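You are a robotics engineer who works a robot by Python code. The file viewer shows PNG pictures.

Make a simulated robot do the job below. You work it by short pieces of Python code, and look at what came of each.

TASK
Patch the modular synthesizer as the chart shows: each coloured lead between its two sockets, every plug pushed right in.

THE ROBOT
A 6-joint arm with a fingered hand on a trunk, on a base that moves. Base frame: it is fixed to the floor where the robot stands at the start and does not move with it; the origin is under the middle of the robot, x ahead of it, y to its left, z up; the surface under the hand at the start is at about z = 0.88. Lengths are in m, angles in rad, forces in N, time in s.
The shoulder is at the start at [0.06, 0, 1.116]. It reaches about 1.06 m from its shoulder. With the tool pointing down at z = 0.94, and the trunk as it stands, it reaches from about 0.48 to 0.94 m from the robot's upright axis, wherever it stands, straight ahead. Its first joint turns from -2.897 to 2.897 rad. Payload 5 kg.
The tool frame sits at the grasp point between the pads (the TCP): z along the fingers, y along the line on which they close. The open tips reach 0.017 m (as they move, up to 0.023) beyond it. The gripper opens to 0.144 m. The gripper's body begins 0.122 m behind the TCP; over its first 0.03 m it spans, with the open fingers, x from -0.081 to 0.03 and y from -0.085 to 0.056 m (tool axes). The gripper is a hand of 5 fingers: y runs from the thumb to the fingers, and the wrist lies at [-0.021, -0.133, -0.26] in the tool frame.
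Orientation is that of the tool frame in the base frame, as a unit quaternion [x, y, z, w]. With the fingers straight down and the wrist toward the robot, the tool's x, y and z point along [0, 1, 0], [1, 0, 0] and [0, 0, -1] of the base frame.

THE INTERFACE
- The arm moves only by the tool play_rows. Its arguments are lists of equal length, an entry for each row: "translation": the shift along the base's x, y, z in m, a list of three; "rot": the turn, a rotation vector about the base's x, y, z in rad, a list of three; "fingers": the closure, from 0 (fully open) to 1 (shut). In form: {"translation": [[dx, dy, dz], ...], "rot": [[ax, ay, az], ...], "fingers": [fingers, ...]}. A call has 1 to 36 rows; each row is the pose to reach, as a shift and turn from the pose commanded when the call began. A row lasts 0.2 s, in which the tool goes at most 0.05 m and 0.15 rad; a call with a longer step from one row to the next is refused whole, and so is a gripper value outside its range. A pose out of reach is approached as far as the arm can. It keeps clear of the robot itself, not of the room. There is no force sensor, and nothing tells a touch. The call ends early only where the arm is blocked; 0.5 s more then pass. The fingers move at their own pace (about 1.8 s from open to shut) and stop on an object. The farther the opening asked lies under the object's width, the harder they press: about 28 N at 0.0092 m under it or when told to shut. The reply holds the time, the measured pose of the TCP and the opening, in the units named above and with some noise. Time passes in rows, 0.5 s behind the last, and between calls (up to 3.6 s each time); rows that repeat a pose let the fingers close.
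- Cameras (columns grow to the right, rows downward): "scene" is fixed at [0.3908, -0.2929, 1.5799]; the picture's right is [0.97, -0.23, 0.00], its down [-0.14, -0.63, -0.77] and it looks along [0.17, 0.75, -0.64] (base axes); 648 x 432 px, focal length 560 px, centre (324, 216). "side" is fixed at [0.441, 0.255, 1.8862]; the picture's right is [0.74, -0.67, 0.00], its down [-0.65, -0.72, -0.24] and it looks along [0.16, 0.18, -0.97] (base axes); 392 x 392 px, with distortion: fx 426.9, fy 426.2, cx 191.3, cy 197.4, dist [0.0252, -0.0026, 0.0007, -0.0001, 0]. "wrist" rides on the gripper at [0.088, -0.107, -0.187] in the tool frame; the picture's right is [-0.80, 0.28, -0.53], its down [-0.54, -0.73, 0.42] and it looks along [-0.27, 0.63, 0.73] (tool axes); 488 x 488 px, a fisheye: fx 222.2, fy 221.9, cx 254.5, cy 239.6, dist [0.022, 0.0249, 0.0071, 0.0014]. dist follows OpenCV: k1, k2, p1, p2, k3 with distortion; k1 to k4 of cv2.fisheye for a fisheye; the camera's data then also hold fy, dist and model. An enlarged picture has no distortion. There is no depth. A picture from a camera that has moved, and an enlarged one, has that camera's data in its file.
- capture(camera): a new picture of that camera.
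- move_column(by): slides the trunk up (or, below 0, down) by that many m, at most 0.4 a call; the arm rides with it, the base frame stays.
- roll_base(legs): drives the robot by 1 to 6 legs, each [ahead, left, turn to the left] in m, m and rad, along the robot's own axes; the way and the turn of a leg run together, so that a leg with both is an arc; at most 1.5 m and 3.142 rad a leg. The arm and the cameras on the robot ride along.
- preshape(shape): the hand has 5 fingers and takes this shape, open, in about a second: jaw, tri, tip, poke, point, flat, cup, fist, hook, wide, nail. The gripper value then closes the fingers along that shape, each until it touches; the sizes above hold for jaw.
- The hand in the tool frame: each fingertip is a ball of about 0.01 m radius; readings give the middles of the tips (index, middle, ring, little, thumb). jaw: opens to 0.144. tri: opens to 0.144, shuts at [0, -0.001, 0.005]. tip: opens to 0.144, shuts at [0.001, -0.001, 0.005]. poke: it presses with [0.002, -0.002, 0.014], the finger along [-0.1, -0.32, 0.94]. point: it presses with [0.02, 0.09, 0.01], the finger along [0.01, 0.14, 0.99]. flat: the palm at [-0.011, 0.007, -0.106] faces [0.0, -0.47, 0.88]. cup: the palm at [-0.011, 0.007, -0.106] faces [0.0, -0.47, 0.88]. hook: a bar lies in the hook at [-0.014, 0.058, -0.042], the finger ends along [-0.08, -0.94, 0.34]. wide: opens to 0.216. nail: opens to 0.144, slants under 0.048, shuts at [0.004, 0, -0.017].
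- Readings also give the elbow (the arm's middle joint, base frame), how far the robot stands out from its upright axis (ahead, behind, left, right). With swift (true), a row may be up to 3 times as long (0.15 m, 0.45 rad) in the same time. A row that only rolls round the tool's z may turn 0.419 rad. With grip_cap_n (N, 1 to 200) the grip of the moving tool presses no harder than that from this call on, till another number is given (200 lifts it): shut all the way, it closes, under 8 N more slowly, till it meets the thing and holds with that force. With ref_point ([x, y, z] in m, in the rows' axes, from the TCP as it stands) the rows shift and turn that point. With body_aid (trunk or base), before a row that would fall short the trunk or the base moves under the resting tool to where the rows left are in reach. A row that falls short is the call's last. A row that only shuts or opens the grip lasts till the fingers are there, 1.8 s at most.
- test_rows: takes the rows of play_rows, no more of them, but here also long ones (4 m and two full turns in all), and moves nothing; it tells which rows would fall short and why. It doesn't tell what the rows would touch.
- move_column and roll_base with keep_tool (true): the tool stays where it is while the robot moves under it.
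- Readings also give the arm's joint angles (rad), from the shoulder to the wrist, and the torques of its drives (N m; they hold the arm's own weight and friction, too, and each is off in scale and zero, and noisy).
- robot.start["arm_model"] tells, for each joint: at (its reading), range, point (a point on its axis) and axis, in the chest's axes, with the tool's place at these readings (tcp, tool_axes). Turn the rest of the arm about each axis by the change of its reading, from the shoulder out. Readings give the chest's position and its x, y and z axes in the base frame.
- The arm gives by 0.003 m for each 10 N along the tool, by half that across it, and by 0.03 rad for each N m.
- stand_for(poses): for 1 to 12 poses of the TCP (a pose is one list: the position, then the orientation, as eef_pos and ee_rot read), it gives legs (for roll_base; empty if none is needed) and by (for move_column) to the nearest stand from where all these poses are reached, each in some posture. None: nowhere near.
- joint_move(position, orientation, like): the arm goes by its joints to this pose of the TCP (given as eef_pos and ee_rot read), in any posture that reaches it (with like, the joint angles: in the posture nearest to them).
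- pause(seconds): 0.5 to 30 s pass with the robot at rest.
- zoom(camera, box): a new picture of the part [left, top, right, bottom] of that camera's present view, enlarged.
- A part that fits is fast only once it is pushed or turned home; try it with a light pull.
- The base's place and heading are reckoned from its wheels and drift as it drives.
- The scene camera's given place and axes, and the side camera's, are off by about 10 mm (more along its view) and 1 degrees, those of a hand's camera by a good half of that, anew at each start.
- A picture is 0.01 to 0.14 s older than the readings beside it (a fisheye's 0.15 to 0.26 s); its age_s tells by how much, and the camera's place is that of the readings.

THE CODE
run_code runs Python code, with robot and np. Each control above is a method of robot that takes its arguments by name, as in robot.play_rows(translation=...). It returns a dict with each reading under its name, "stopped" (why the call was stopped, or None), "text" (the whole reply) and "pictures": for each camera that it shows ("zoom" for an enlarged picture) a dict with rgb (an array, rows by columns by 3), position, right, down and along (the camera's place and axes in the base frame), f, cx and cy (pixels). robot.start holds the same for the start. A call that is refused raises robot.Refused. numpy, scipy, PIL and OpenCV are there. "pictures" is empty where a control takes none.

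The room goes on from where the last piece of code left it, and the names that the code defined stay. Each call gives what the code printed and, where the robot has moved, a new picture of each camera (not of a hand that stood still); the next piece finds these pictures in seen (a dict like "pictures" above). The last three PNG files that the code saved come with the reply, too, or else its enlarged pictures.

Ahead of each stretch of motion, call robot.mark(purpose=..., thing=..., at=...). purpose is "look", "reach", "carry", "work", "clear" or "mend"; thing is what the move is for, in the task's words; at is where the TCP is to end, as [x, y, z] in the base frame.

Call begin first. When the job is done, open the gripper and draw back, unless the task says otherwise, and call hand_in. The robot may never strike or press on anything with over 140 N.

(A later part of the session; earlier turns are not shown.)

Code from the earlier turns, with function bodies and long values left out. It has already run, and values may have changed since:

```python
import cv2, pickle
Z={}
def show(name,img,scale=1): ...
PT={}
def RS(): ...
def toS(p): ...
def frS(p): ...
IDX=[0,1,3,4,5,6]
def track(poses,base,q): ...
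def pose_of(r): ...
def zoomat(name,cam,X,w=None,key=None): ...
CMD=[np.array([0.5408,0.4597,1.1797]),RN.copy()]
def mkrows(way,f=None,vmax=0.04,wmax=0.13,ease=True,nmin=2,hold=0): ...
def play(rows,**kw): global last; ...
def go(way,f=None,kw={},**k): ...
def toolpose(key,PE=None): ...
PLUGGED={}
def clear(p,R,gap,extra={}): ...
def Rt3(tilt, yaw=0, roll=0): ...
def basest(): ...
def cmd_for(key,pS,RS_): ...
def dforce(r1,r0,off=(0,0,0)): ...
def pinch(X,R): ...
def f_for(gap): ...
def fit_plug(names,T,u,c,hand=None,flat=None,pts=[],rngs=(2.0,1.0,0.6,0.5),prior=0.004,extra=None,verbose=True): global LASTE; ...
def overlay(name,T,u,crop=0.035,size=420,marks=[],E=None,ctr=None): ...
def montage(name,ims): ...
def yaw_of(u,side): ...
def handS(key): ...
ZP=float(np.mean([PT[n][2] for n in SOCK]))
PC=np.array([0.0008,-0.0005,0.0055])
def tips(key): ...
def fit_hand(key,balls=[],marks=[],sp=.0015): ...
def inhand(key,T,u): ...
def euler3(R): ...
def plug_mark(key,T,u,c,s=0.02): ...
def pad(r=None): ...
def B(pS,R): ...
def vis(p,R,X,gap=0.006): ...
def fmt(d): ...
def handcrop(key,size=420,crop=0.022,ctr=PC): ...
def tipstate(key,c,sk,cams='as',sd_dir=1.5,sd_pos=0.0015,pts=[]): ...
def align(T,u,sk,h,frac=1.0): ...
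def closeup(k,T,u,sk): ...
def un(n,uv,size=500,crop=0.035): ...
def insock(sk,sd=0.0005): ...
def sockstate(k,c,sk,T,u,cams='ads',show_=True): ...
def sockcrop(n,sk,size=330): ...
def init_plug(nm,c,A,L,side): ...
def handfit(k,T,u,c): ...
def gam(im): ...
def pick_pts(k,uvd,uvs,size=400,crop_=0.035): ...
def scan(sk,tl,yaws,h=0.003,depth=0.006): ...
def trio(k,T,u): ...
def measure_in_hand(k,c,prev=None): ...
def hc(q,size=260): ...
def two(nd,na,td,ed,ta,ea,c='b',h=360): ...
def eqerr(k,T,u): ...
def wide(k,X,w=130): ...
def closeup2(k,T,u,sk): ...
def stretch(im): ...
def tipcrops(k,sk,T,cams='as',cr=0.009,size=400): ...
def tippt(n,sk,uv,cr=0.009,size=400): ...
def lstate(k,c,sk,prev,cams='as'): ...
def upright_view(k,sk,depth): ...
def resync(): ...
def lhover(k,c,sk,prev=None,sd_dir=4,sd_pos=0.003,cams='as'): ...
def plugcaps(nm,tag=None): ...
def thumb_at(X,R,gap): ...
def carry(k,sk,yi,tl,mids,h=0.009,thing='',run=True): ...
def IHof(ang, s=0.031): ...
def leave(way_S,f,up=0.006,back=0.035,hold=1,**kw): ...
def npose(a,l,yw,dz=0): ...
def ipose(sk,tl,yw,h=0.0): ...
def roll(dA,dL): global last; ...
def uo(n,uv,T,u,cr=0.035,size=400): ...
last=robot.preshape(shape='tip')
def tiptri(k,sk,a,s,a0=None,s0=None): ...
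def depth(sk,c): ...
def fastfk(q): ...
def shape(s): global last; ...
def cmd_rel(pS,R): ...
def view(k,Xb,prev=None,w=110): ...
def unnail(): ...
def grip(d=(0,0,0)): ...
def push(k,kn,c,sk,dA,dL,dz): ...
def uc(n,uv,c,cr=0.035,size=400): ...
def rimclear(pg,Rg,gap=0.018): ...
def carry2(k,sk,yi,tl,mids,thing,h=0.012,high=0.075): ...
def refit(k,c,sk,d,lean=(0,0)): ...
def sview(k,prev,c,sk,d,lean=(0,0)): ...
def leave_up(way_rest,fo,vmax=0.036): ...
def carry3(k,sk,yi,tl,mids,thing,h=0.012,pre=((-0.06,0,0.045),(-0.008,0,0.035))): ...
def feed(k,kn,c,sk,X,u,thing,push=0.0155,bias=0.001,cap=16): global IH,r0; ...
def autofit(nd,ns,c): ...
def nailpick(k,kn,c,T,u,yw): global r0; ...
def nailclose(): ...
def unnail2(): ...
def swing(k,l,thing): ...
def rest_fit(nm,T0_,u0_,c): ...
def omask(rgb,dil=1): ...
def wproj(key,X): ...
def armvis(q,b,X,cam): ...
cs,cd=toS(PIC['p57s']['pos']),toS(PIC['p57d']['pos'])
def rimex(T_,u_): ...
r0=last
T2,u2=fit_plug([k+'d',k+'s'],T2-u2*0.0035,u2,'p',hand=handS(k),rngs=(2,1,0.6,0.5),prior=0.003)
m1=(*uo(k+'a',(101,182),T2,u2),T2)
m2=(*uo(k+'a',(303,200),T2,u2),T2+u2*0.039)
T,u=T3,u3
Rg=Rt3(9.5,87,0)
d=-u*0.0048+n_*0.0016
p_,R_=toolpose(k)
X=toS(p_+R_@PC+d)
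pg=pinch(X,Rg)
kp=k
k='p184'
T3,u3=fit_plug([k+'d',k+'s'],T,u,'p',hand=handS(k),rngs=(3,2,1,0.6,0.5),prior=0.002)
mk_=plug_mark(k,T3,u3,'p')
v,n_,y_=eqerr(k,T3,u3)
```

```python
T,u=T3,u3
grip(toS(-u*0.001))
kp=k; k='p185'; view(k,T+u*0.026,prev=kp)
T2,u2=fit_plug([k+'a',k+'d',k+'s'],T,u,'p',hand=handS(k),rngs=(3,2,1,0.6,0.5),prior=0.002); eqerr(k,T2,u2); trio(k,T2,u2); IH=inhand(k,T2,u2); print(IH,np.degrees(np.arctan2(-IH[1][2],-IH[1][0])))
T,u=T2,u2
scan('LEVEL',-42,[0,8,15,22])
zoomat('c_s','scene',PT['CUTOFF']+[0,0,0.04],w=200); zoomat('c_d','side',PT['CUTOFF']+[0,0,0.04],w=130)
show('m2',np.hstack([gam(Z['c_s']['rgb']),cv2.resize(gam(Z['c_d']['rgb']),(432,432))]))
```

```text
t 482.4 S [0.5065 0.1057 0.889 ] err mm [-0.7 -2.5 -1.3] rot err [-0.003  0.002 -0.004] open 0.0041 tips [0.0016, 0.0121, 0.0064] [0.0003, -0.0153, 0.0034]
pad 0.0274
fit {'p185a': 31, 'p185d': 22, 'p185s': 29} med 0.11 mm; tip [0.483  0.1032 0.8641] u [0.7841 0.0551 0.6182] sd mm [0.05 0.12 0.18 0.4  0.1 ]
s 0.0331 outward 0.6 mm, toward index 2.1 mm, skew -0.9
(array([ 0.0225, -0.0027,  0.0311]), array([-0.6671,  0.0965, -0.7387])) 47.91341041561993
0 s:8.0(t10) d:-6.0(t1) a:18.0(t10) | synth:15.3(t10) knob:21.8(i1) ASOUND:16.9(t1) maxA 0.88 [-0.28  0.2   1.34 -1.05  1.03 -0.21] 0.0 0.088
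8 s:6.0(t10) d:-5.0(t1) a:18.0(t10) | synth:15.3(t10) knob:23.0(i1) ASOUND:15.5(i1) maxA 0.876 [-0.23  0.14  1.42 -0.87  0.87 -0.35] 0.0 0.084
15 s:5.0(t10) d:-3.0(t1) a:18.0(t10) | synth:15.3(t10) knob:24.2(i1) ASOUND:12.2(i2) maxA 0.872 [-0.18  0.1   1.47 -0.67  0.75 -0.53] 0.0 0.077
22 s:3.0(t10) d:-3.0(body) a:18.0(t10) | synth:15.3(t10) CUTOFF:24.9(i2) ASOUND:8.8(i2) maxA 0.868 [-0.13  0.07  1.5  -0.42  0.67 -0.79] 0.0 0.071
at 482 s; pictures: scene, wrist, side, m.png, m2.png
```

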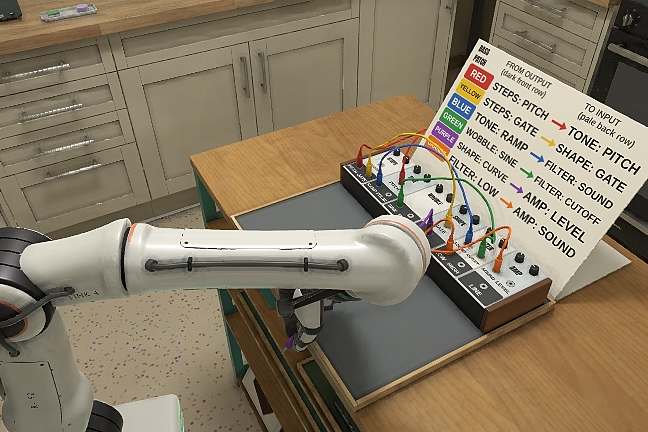

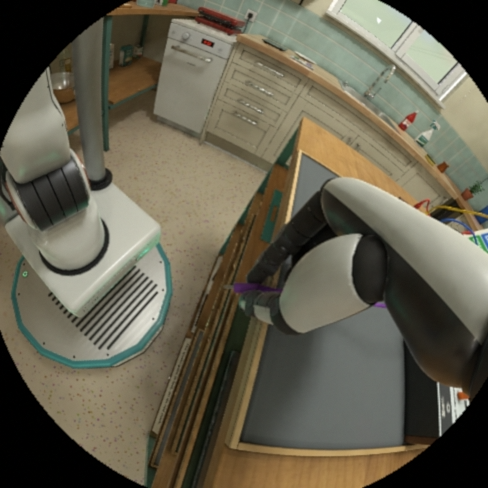

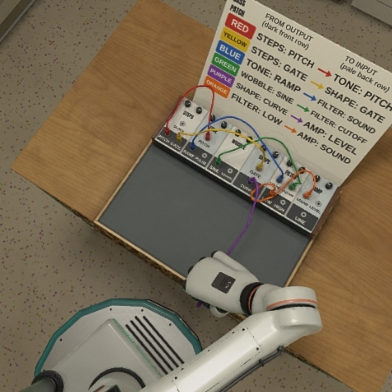

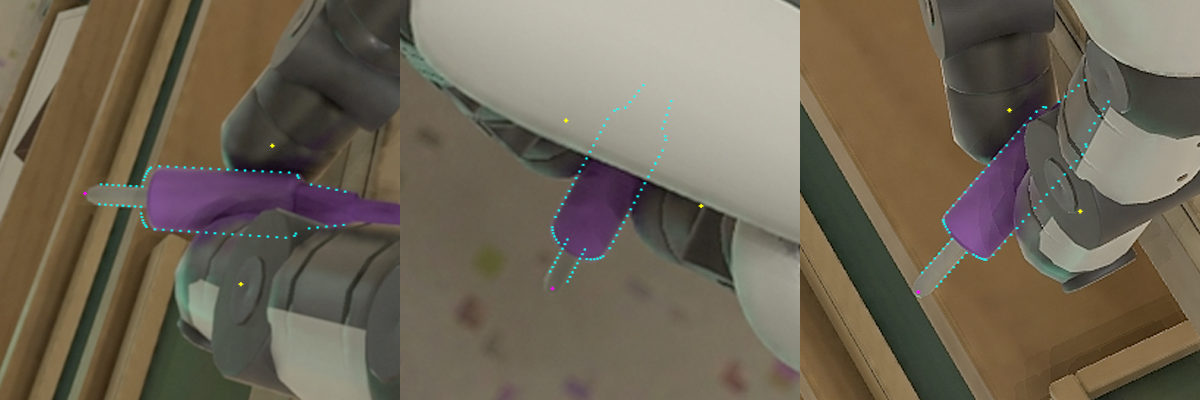

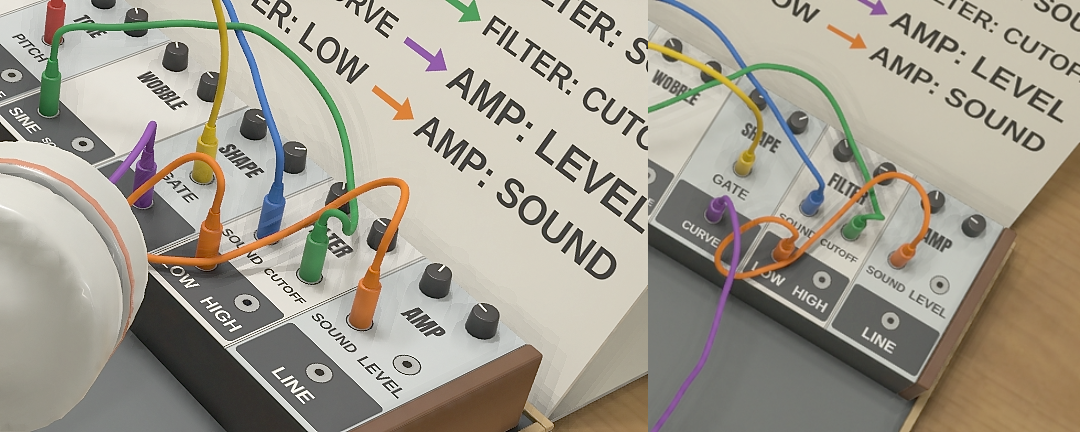

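```python
p_,R_=toolpose(k); pS=toS(p_); RS_=RS().T@R_
mids=[(pS+[0.002,0,0.024],RS_),(np.array([0.545,0.092,0.962]),Rt3(0,74,0)),(np.array([0.665,0.035,1.04]),Rt3(-22,40,0))]
ok=carry2(k,'LEVEL',11,-42,mids,'second plug of the purple lead',h=0.012,high=0.07)
if ok:
    kp=k; k='p186'; T,u=lhover(k,'p','LEVEL',None,cams='ads')
```

```text
[0.512 0.104 0.915] [ 0.15  0.01  1.59 -0.37  2.43 -2.73] err 0.0 sv 0.091
[0.545 0.092 0.962] [ 0.22 -0.06  1.53 -0.15  2.22 -2.47] err 0.0001 sv 0.092
[0.665 0.035 1.04 ] [ 0.12 -0.11  1.41  0.01  1.47 -1.66] err 0.0 sv 0.102
[ 0.796 -0.006  1.062] [-0.16  0.15  1.16 -0.62  1.16 -0.87] err 0.0 sv 0.081
[ 0.824 -0.004  1.037] [-0.21  0.14  1.28 -0.75  0.95 -0.57] err 0.0 sv 0.082
[ 0.826 -0.002  0.992] [-0.21  0.12  1.42 -0.78  0.84 -0.44] err 0.0 sv 0.083
tray:24.3(i20)




ASOUND:19.9(i1)
every row is in reach
t 486.3 S [ 0.8232 -0.0011  0.9907] err mm [ 0.  -3.2 -0.1] rot err [ 0.005  0.003 -0.004] open 0.0044 tips [0.0013, 0.0115, 0.0061] [0.0003, -0.0153, 0.0034]
pad 0.0268
LEVEL 0.85; LINE 0.93; HIGH 0.93; p186 hand perr [ 1.9  2.4 -1.2  0.8 -6.1 -2.1] res []
fit {'p186a': 37, 'p186d': 7, 'p186s': 22} med 0.08 mm; tip [ 0.8261 -0.0003  0.9546] u [-0.0303  0.0105  0.9995] sd mm [0.07 0.05 0.07 0.15 0.07]
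tip-socket mm [-1.97  5.27 13.33] predicted [-0.72  4.32 11.41] lean deg [-1.7  0.6]
s 0.0314 outward -1.0 mm, toward index 0.5 mm, skew -1.7
at 486 s; pictures: scene, wrist, side, m.png, m2.png
```

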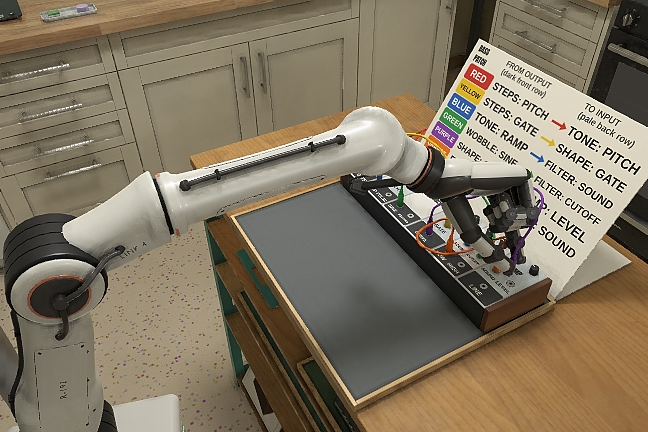

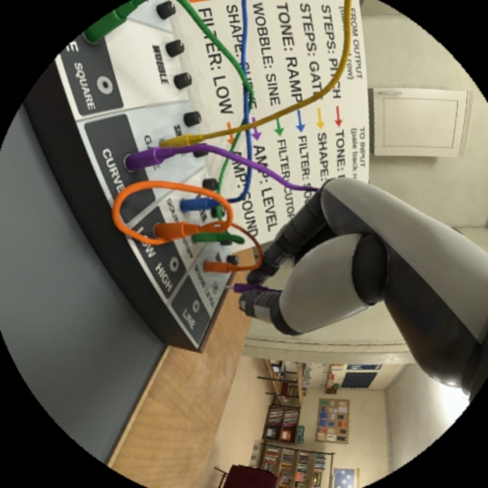

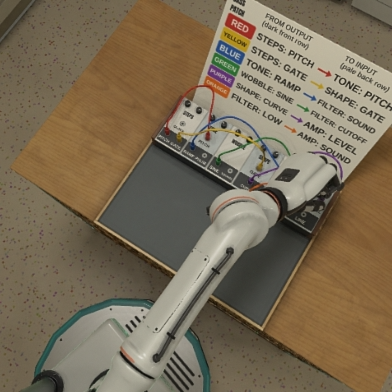

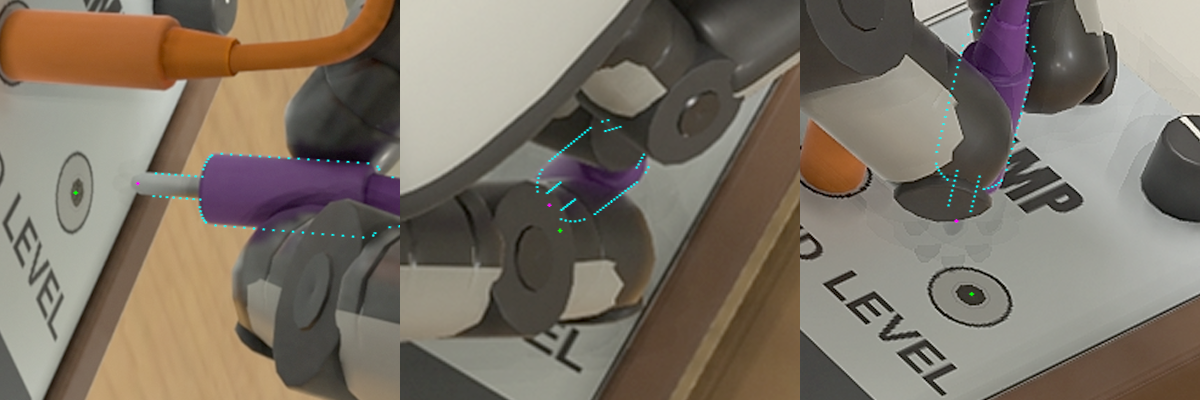

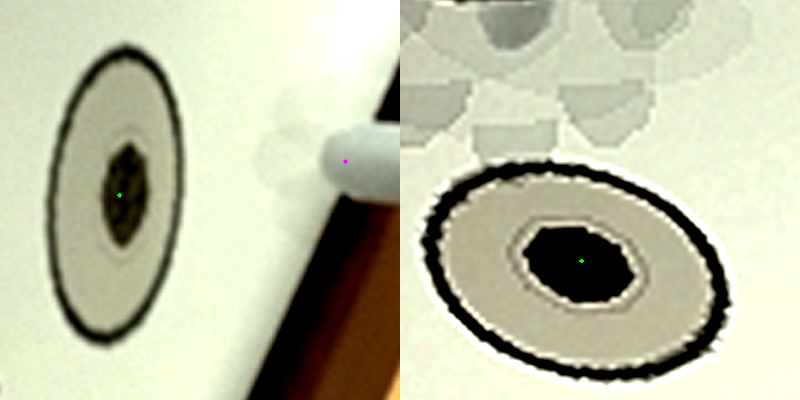

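```python
X=tiptri(k,'LEVEL',(322,160),(115,40),(125,194),(179,264))
T1,u1=fit_plug([k+'a',k+'s',k+'d'],X+u*0.0012,u,'p',hand=handS(k),rngs=(1.5,1,0.6,0.5),prior=0.002,extra=lambda a,b:(a-b*0.0012-X)/0.0002); print(np.degrees(toS(u1)[:2])); eqerr(k,T1,u1)
montage('m',[gam(overlay(k+q,T1,u1,ctr=PT['LEVEL']+[0,0,0.032],crop=0.034,size=450,marks=[(PT['LEVEL'],(0,255,0))])) for q in 'ads'])
zoomat('c_s','scene',PT['LEVEL']+frS([0,0.03,0.06]),w=180); zoomat('c_d','side',PT['LEVEL']+frS([0,0.05,0.06]),w=120)
show('m2',np.hstack([gam(Z['c_s']['rgb']),cv2.resize(gam(Z['c_d']['rgb']),(432,432))]))
```

```text
tip [-2.08  4.95 11.58] reproj [-1.6  1.2] [ 0.8 -1.2]
fit {'p186a': 36, 'p186s': 23, 'p186d': 6} med 0.09 mm; tip [ 0.8262 -0.0004  0.9546] u [-0.0302  0.0143  0.9994] sd mm [0.06 0.04 0.07 0.11 0.06]
[-1.7332  0.8187]
s 0.0314 outward -1.0 mm, toward index 0.6 mm, skew -1.6
at 486 s; pictures: m.png, m2.png
```

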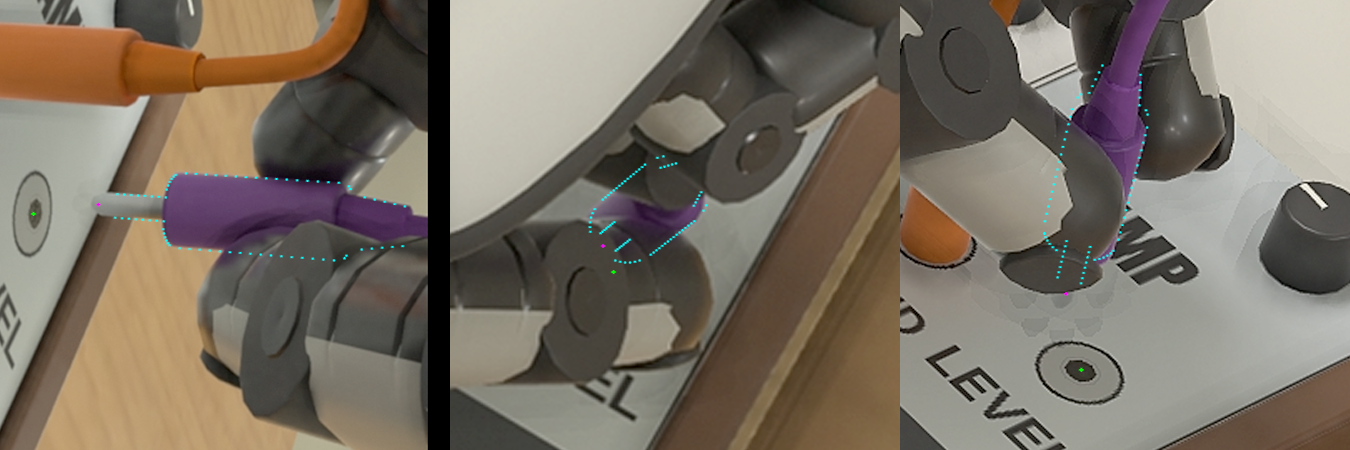

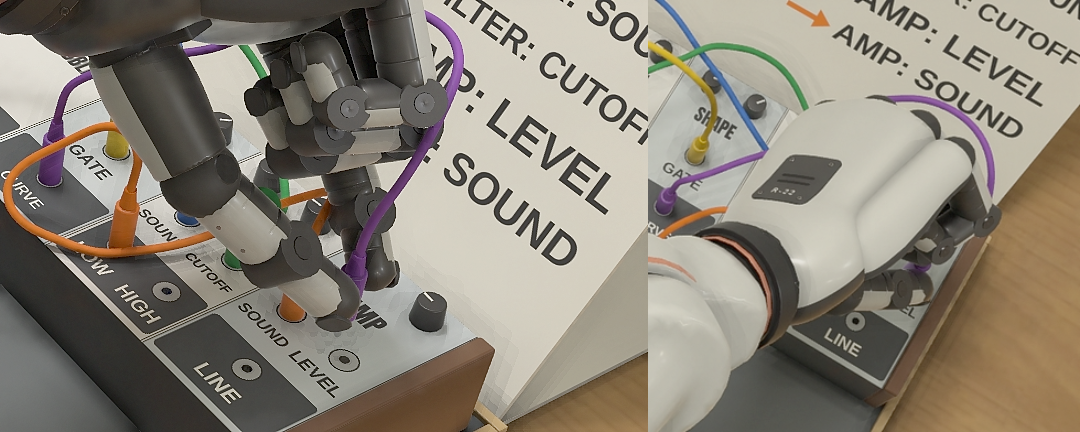

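```python
T,u=T1,u1
go([align(T,u,'LEVEL',0.0035)],nmin=4,hold=1)
kp=k; k='p187'; IH=inhand(kp,T,u); T,u=lhover(k,'p','LEVEL',kp,cams='ads')
```

```text
t 487.4 S [ 0.8252 -0.006   0.9805] err mm [-0.9 -2.4 -0.6] rot err [-0.003  0.001 -0.004] open 0.0044 tips [0.0013, 0.0115, 0.0061] [0.0003, -0.0153, 0.0034]
LEVEL 0.82; LINE 0.93; HIGH 0.93; p187 hand perr [ 1.3  2.5 -1.5  2.  -7.8  0.4] res []
fit {'p187a': 36, 'p187d': 7, 'p187s': 20} med 0.07 mm; tip [ 0.8286 -0.0064  0.9438] u [ 0.001  -0.0068  1.    ] sd mm [0.07 0.05 0.07 0.12 0.08]
tip-socket mm [ 0.46 -0.85  2.55] predicted [-0.12 -0.32  2.95] lean deg [ 0.1 -0.4]
s 0.0318 outward 0.1 mm, toward index 1.2 mm, skew -1.3
at 487 s; pictures: scene, wrist, side, m.png, m2.png
```

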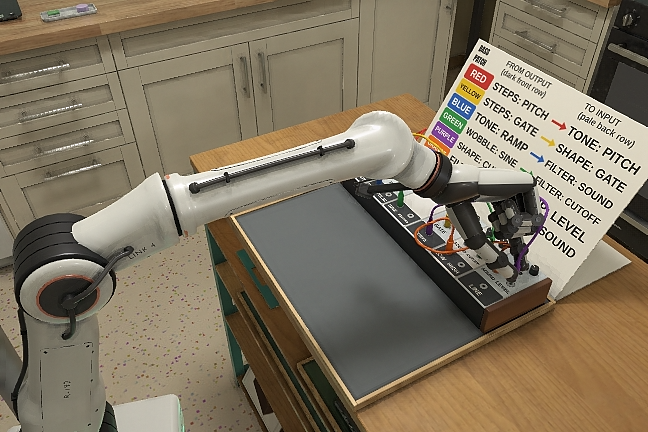

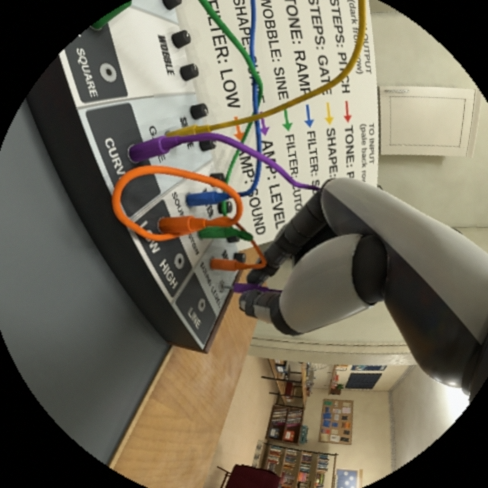

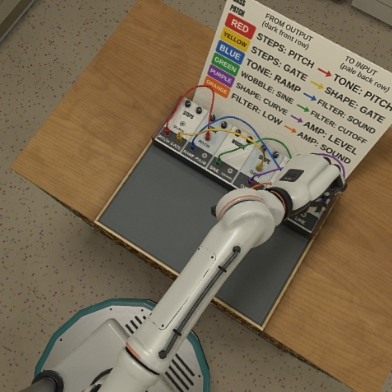

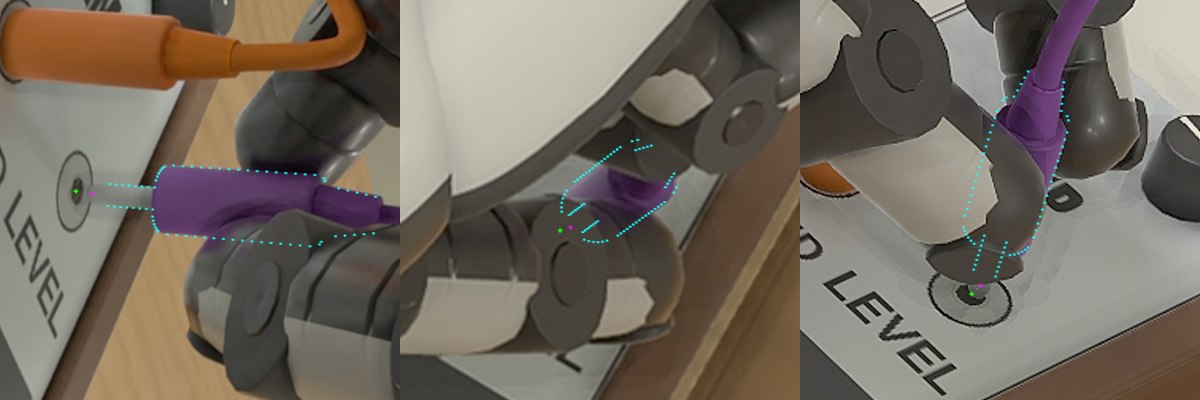

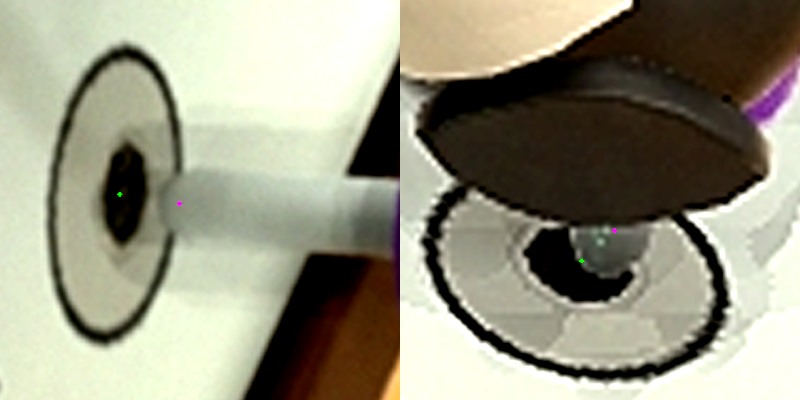

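```python
X=tiptri(k,'LEVEL',(158,204),(205,258),(125,194),(179,264))
k,T,u=feed(k,'p188','p','LEVEL',X,u,'second plug of the purple lead into AMP LEVEL'); print(k,pad())
```

```text
tip [ 0.36 -0.97  1.18] reproj [-0.2  0.2] [ 0.1 -0.2]
t 488.7 S [ 0.8248 -0.0034  0.9748] err mm [-1.  -0.8  2.3] rot err [-0.005 -0.003 -0.004] open 0.0044 tips [0.0013, 0.0115, 0.0061] [-0.0012, -0.0145, 0.004]
[ 2.5037 -0.9114  3.4871]
LINE 0.92; HIGH 0.92; p188 hand perr [ 2.2  1.7 -1.   0.6 -0.3  3.1] res []
fit {'p188a': 36, 'p188d': 6, 'p188s': 22} med 0.06 mm; tip [ 0.8282 -0.0056  0.938 ] u [0.0015 0.0182 0.9998] sd mm [0.07 0.05 0.07 0.11 0.06]
tip-socket [ 0.1 -0.  -3.3] lean [0.1 1. ]
s 0.0313 outward -1.1 mm, toward index 0.6 mm, skew -2.6
t 490.0 S [ 0.8244 -0.0038  0.9641] err mm [-0.4 -0.6  7.1] rot err [-0.002 -0.006 -0.002] open 0.0048 tips [0.0017, 0.0126, 0.006] [-0.002, -0.0129, 0.0036]
[ 8.125  -2.9784 10.0611]
LINE 0.9; HIGH 0.92; p188b hand perr [ 1.5  1.9  0.7  0.9 -0.7  0.9] res []
fit {'p188ba': 36, 'p188bs': 18, 'p188bd': 5} med 0.09 mm; tip [ 0.8279 -0.0056  0.9289] u [0.0299 0.0202 0.9994] sd mm [0.07 0.05 0.08 0.13 0.07]
tip-socket [ -0.2  -0.1 -12.4] lean [1.7 1.2]
s 0.0309 outward -1.2 mm, toward index 0.3 mm, skew -3.2
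p188b 0.0255
at 490 s; pictures: scene, wrist, side, m.png, m2.png
```

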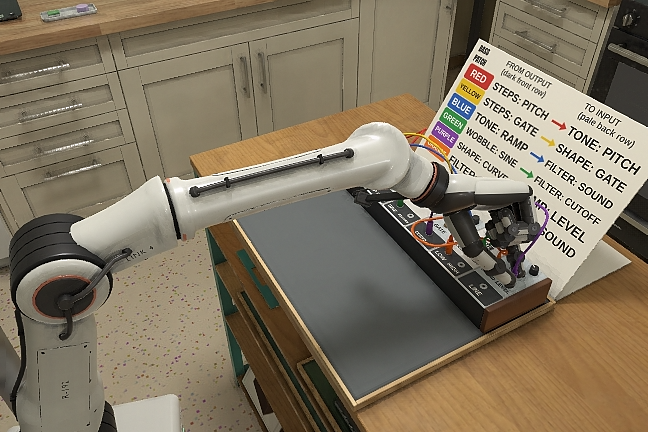

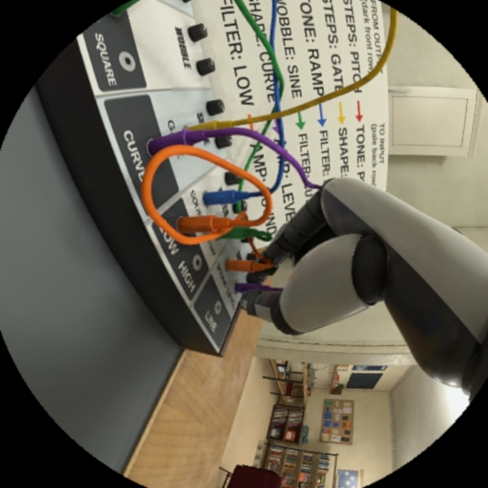

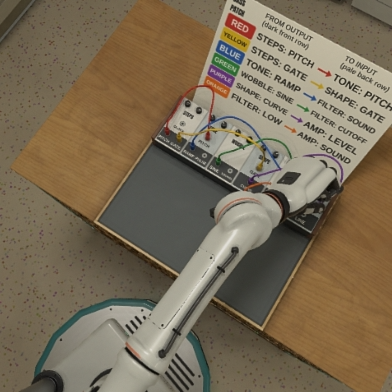

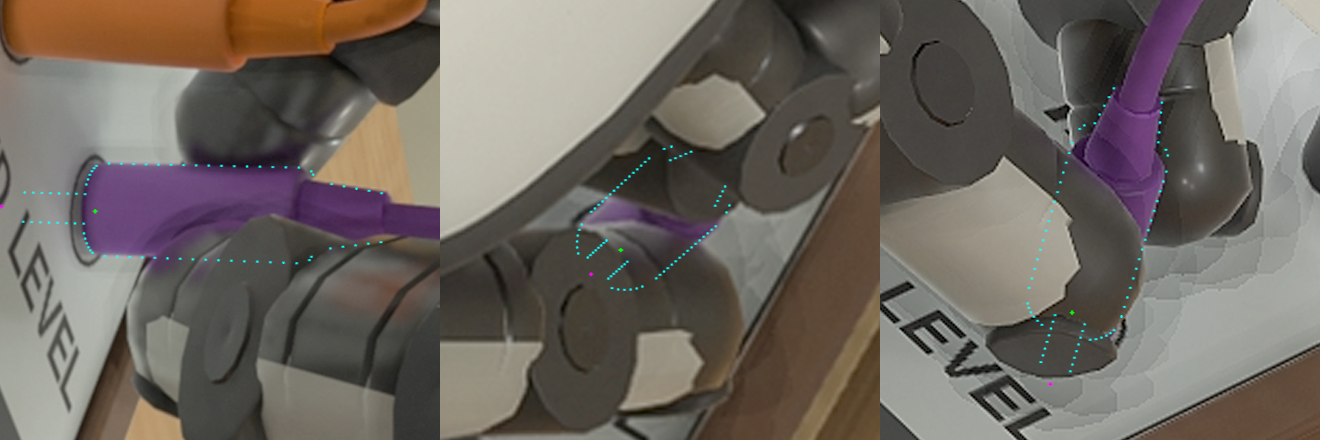

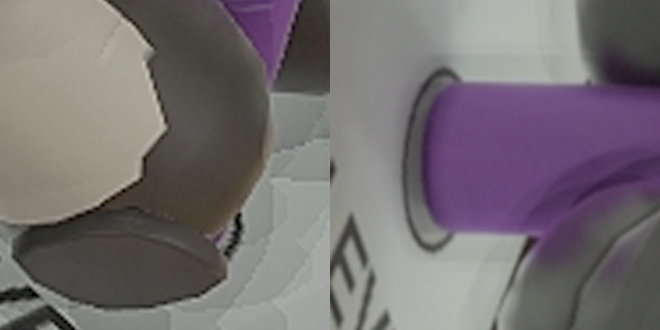

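```python
def feet(k,sks):
    ims=[]
    for sk in sks:
        zoomat('z_'+sk,'wrist',PT[sk]+[0,0,0.002],w=82,key=k); ims.append(stretch(overlay('z_'+sk,None,None,ctr=PT[sk]+[0,0,0.002],crop=0.009,size=420)))
    montage('m',ims)
feet(k,('LEVEL','ASOUND','FSOUND')); print([np.round(1000*(x[2]-ZP),1) for x in tips(k)],dforce(last,r0,PC)[0])
```

```text
[np.float64(17.3), np.float64(19.6)] [ 8.125  -2.9784 10.0611]
at 490 s; pictures: m.png
```

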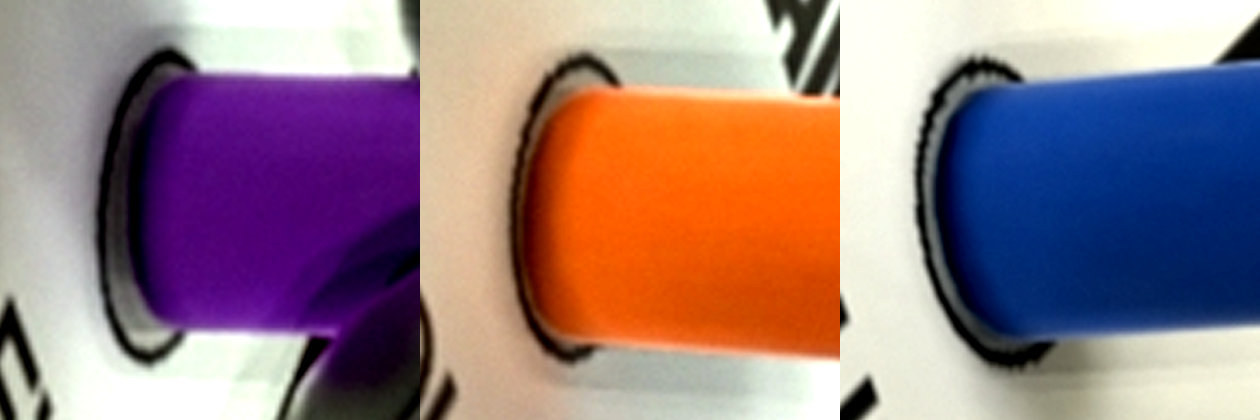

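```python
robot.mark(purpose='work',thing='second plug of the purple lead into AMP LEVEL',at=[float(x) for x in CMD[0]-[0,0,0.003]])
go([(CMD[0]+frS([-0.0005,-0.0004,-0.003]),CMD[1])],nmin=3,hold=1,kw=dict(grip_cap_n=18)); print(dforce(last,r0,PC)[0],pad())
kp=k; k='p189'; T,u=sview(k,kp,'p','LEVEL',0.013); feet(k,('LEVEL','ASOUND','FSOUND')); print([np.round(1000*(x[2]-ZP),1) for x in tips(k)])
```

```text
t 490.8 S [ 0.8235 -0.0048  0.9624] err mm [-0.8 -1.2  8.4] rot err [-0.002 -0.012 -0.002] open 0.0033 tips [0.0008, 0.0125, 0.006] [-0.0032, -0.0124, 0.0033]
[ 9.0276 -1.6205 12.5749] 0.0249
LINE 0.91; HIGH 0.92; p189 hand perr [ 3.1  1.4 -0.5  0.5 -0.5  2.9] res []
fit {'p189a': 35, 'p189s': 19, 'p189d': 0} med 0.06 mm; tip [ 0.8281 -0.0055  0.9282] u [0.0143 0.0047 0.9999] sd mm [0.07 0.05 0.07 0.11 0.07]
tip-socket [ -0.1   0.1 -13. ] lean [0.8 0.3]
s 0.0306 outward -1.1 mm, toward index 0.6 mm, skew -5.2
[np.float64(16.2), np.float64(18.8)]
at 491 s; pictures: scene, wrist, side, m2.png, m.png
```

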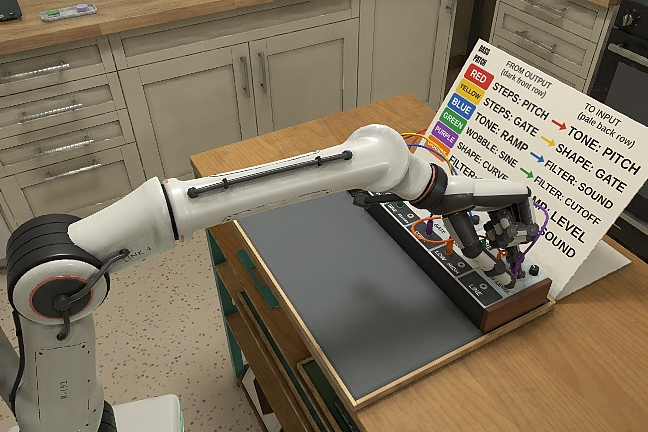

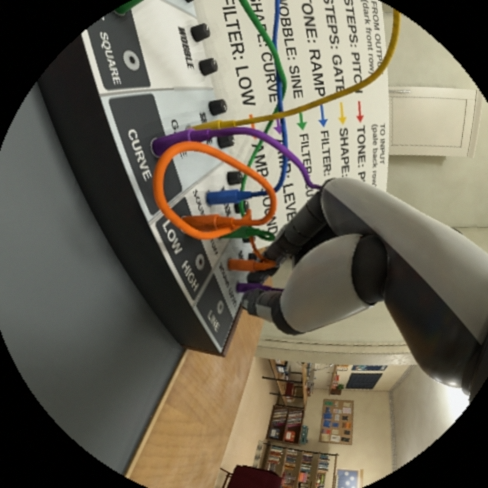

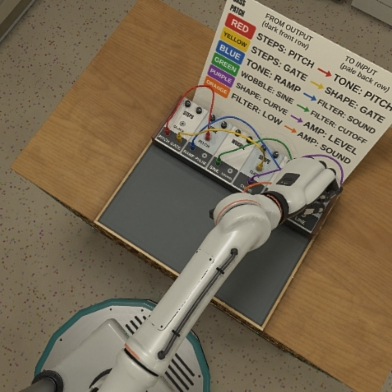

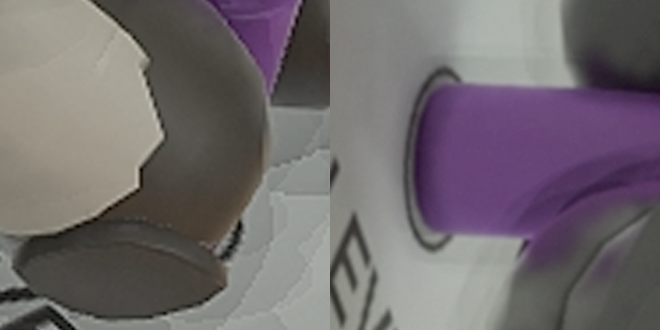

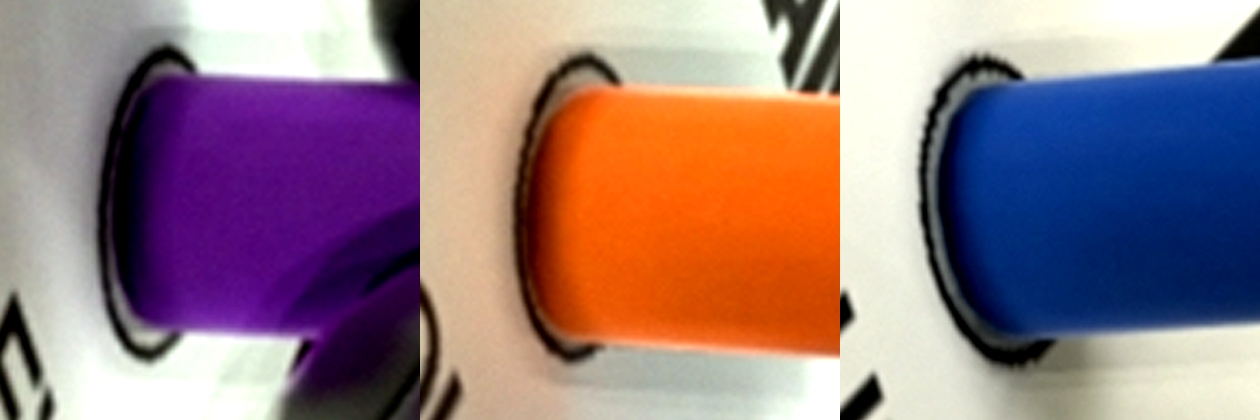

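```python
PLUGGED['LEVEL']='p'
p_,R_=toolpose(k); pS=toS(p_); RS_=RS().T@R_; dz0=pose_of(last)[0][2]-CMD[0][2]; print(dz0,euler3(RS_))
steps=[((0,0,-0.002),0.018),((0,0.002,0.004),0.032),((-0.004,0.005,0.016),0.047),((-0.011,0.008,0.030),0.06),((-0.022,0.010,0.044),0.07),((-0.040,0.011,0.056),0.07),((-0.066,0.012,0.065),0.07),((-0.098,0.013,0.070),0.07)]
gprev=0.008
for d,g in steps:
    print(d,fmt({a:b for a,b in clear(pS+d,RS_,gprev).items() if b[0]<25})); gprev=g
cands=[(np.array([0.61,0.02,1.03]),Rt3(-20,11,0)),(np.array([0.60,0.0,1.0]),Rt3(-10,5,0)),(np.array([0.60,0.05,1.02]),Rt3(-25,11,0)),(np.array([0.60,0.15,1.0]),Rt3(-20,11,0))]
q0_=np.array(last['joint angles']); b0_=basest()
for c_ in cands:
    q,e,s=track([(pS+steps[-1][0],RS_),c_],b0_,q0_)[-1]; out=[]
    for sk in PLUGGED:
        Xs_=toS(PT[sk])+[0,0,0.005]; v_=vis(c_[0],c_[1],Xs_,0.144); out.append((min(min(armvis(q,b0_,Xs_,cs)[0]),v_['s'][0]),min(min(armvis(q,b0_,Xs_,cd)[0]),v_['d'][0])))
    print(c_[0],np.round(q[IDX],2),round(s,3),np.min(out,axis=0),fmt({a:b for a,b in clear(*c_,0.144).items() if b[0]<70}))
```

```text
0.00844038336902675 [-41.2  11.3  -4.5]
(0, 0, -0.002) synth:2.2(t10) knob:14.2(i1) CUTOFF:23.9(i3) ASOUND:12.4(i2) LEVEL:-1.9(i10)
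(0, 0.002, 0.004) synth:7.8(t10) knob:15.5(i1) ASOUND:14.4(i1) LEVEL:2.9(i10)
(-0.004, 0.005, 0.016) synth:19.3(t10) knob:23.0(i10) ASOUND:15.5(i1) LEVEL:8.8(i10)
(-0.011, 0.008, 0.03) ASOUND:15.8(i10) LEVEL:14.4(i10)
(-0.022, 0.01, 0.044) ASOUND:21.2(i10) LEVEL:23.0(i10)
(-0.04, 0.011, 0.056) 
(-0.066, 0.012, 0.065) 
(-0.098, 0.013, 0.07) 
[0.61 0.02 1.03] [ 0.02 -0.29  1.59 -0.32  1.31 -0.98] 0.091 [-29  63] 
[0.6 0.  1. ] [ 0.16 -0.26  1.63 -0.18  1.34 -0.99] 0.091 [-9 95] 
[0.6  0.05 1.02] [-0.13 -0.37  1.7  -0.48  1.24 -0.81] 0.091 [-10  63] 
[0.6  0.15 1.  ] [-0.39 -0.37  1.74 -0.62  1.29 -0.52] 0.091 [-3 73]
at 491 s; pictures: none, as the robot has not moved
```

```python
best=None
for c_ in [(np.array([a,l,z]),Rt3(t,y,0)) for a in (0.60,0.63) for l in (-0.03,0.0,0.2) for z in (0.99,1.02) for t in (0,-10,-20) for y in (5,15)]:
    q,e,s=track([(pS+steps[-1][0],RS_),c_],b0_,q0_)[-1]; out=[]
    for sk in ('PITCHo','GATEo','RAMP','SINE','CURVE','LOW','LEVEL'):
        Xs_=toS(PT[sk])+[0,0,0.005]; v_=vis(c_[0],c_[1],Xs_,0.144); out.append(min(min(armvis(q,b0_,Xs_,cs)[0]),v_['s'][0],min(armvis(q,b0_,Xs_,cd)[0]),v_['d'][0]))
    sc=min(min(out),12)-abs(c_[0][1])*30-abs(euler3(c_[1])[0]+41)*0.1
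    if e<0.001 and (best is None or sc>best[0]): best=(sc,c_,min(out))
print(best[1][0],euler3(best[1][1]),best[2],fmt({a:b for a,b in clear(*best[1],0.144).items() if b[0]<70}))
tr=[(frS(d)+[0,0,dz0]).tolist() for d,g in steps]; fs=[f_for(g) for d,g in steps]; ro=[[0,0,0]]*len(tr)
keep=(CMD[0].copy(),CMD[1].copy()); CMD[0]=CMD[0]+np.array(tr[-1]); rest=mkrows([B(*best[1])],f=0.0,vmax=0.036,ease=False); CMD[0],CMD[1]=keep
end=np.array(rest['translation'][-1]); er=np.array(rest['rot'][-1])
for a in (0.22,0.45,0.66,0.84,0.95,1.0): tr.append((np.array(tr[len(steps)-1])+end*a).tolist()); ro.append((er*a).tolist()); fs.append(0.0)
rows=dict(translation=tr,rot=ro,fingers=fs); r=robot.test_rows(**rows); print(r['text'].split('\n')[0]); print(np.round(np.linalg.norm(np.diff(tr,axis=0),axis=1),3),np.round(np.linalg.norm(np.diff(ro,axis=0),axis=1),3))
```

```text
[0.6  0.2  0.99] [-20.   5.   0.] 12 
every row is in reach
[0.006 0.013 0.016 0.018 0.022 0.028 0.032 0.051 0.053 0.049 0.042 0.026 0.012] [0.    0.    0.    0.    0.    0.    0.    0.085 0.089 0.081 0.069 0.042 0.019]
at 491 s; pictures: scene, wrist, side
```

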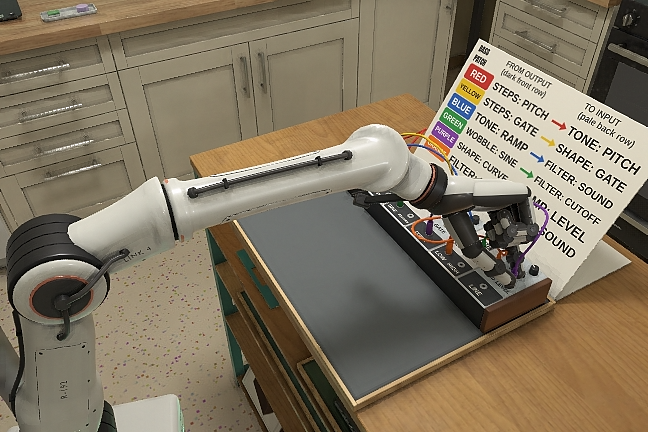

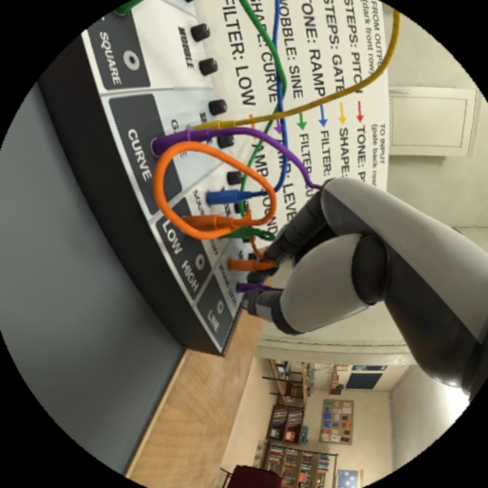

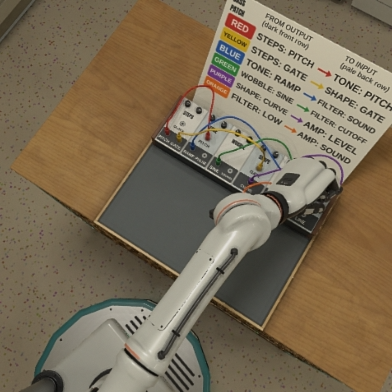

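```python
tr=tr[:len(steps)]; ro=ro[:len(steps)]; fs=fs[:len(steps)]; eS=toS(end); base_=np.array(tr[-1])
for a,b_,g in ((0.28,0.03,0.07),(0.54,0.12,0.08),(0.75,0.27,0.095),(0.89,0.46,0.11),(0.97,0.66,0.125),(1.0,0.84,0.1475),(1.0,0.95,0.1475),(1.0,1.0,0.1475)):
    tr.append((base_+frS([eS[0]*a,eS[1]*b_,eS[2]*b_])).tolist()); ro.append((er*(a+b_)/2).tolist()); fs.append(max(0.0,f_for(g)))
rows=dict(translation=tr,rot=ro,fingers=fs); r=robot.test_rows(**rows); print(r['text'].split('\n')[0]); print(np.round(np.linalg.norm(np.diff(tr,axis=0),axis=1),3))
if r['text'].startswith('every row'):
    robot.mark(purpose='clear',thing='second plug of the purple lead',at=[float(x) for x in CMD[0]+np.array(tr[-1])]); play(rows,grip_cap_n=5)
    order=['PITCHo','TPITCH','GATEo','SGATE','RAMP','FSOUND','SINE','CUTOFF','CURVE','LEVEL','LOW','ASOUND']; ims=[]
    for sk in order:
        try: im=gam(depth(sk,PLUGGED[sk])).copy()
        except Exception as e: print(sk,'fit failed',e); im=gam(sockcrop('q_s',sk,size=300)).copy()
        cv2.putText(im,sk,(5,20),cv2.FONT_HERSHEY_SIMPLEX,0.6,(255,0,255),2); ims.append(im)
    show('m',np.vstack([np.hstack(ims[i:i+4]) for i in (0,4,8)]))
```

```text
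every row is in reach
[0.006 0.013 0.016 0.018 0.022 0.028 0.032 0.036 0.037 0.04  0.041 0.04  0.035 0.021 0.01 ]
t 494.5 S [0.5975 0.1979 0.9904] err mm [-2.5 -2.1  0.4] rot err [-0.007  0.004 -0.002] open 0.1374 tips [0.0003, 0.0818, 0.0039] [0.0002, -0.0833, 0.0034]
PITCHo [  0.34   0.77 -12.96] [-2.1 -2.4]
TPITCH [  0.4    0.58 -13.42] [-1.2 -1.8]
GATEo [ -0.07   0.21 -12.92] [-1.  -1.1]
SGATE [  0.35   0.5  -13.58] [-1.4 -0.9]
RAMP [  0.28   0.68 -12.84] [-1.6 -2. ]
FSOUND [ -0.     0.14 -13.27] [-0.6 -0.5]
SINE [  0.15   0.34 -13.06] [-0.9 -0.4]
CUTOFF [  0.19   0.29 -13.2 ] [-1.2 -0.7]
CURVE [  0.3    0.27 -13.4 ] [-1.3 -0.4]
LEVEL [ -0.65  -0.46 -12.9 ] [0.  0.6]
LOW [  0.15   0.17 -13.42] [-1.1 -0.5]
ASOUND [  0.99   1.08 -13.97] [-2.9 -1.7]
at 507 s; pictures: scene, wrist, side, m.png
```

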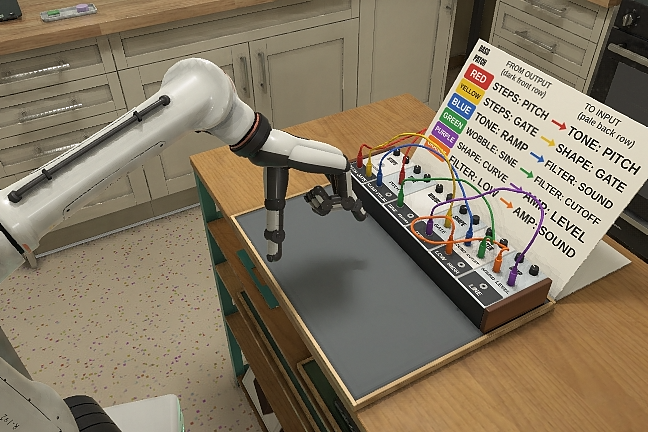

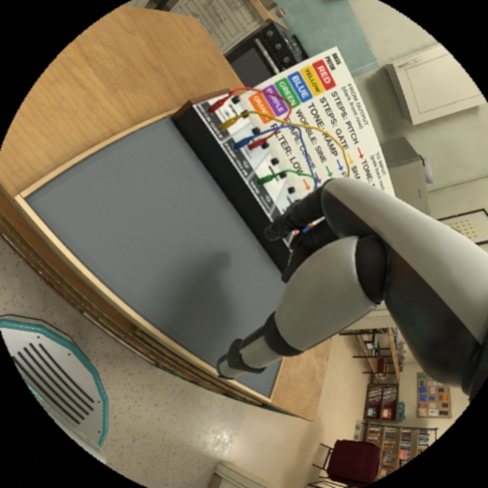

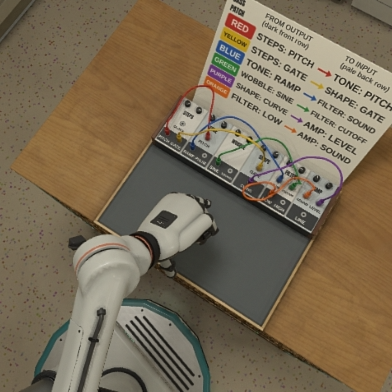

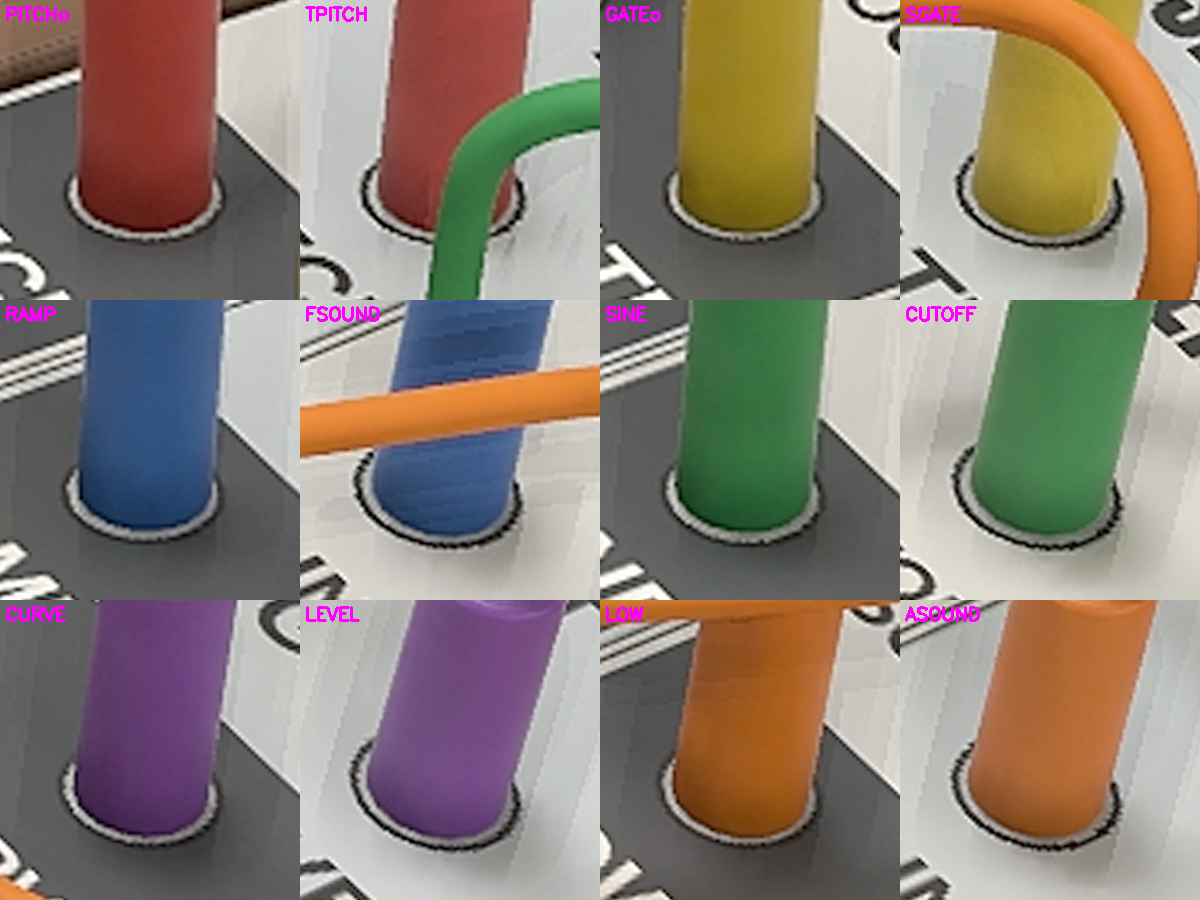

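```python
a=robot.zoom(camera='scene',box=[330,30,630,330])['pictures']['zoom']['rgb']
b=robot.zoom(camera='side',box=[145,70,345,240])['pictures']['zoom']['rgb']
show('m',cv2.resize(gam(a),None,fx=2,fy=2,interpolation=cv2.INTER_CUBIC)); show('m2',cv2.resize(gam(b),None,fx=2.6,fy=2.6,interpolation=cv2.INTER_CUBIC))
s0=robot.start['pictures']['scene']['rgb']; s1=robot.capture(camera='scene')['pictures']['scene']['rgb']; show('m3',np.hstack([s0,s1]))
```

```text
at 511 s; pictures: m.png, m2.png, m3.png
```

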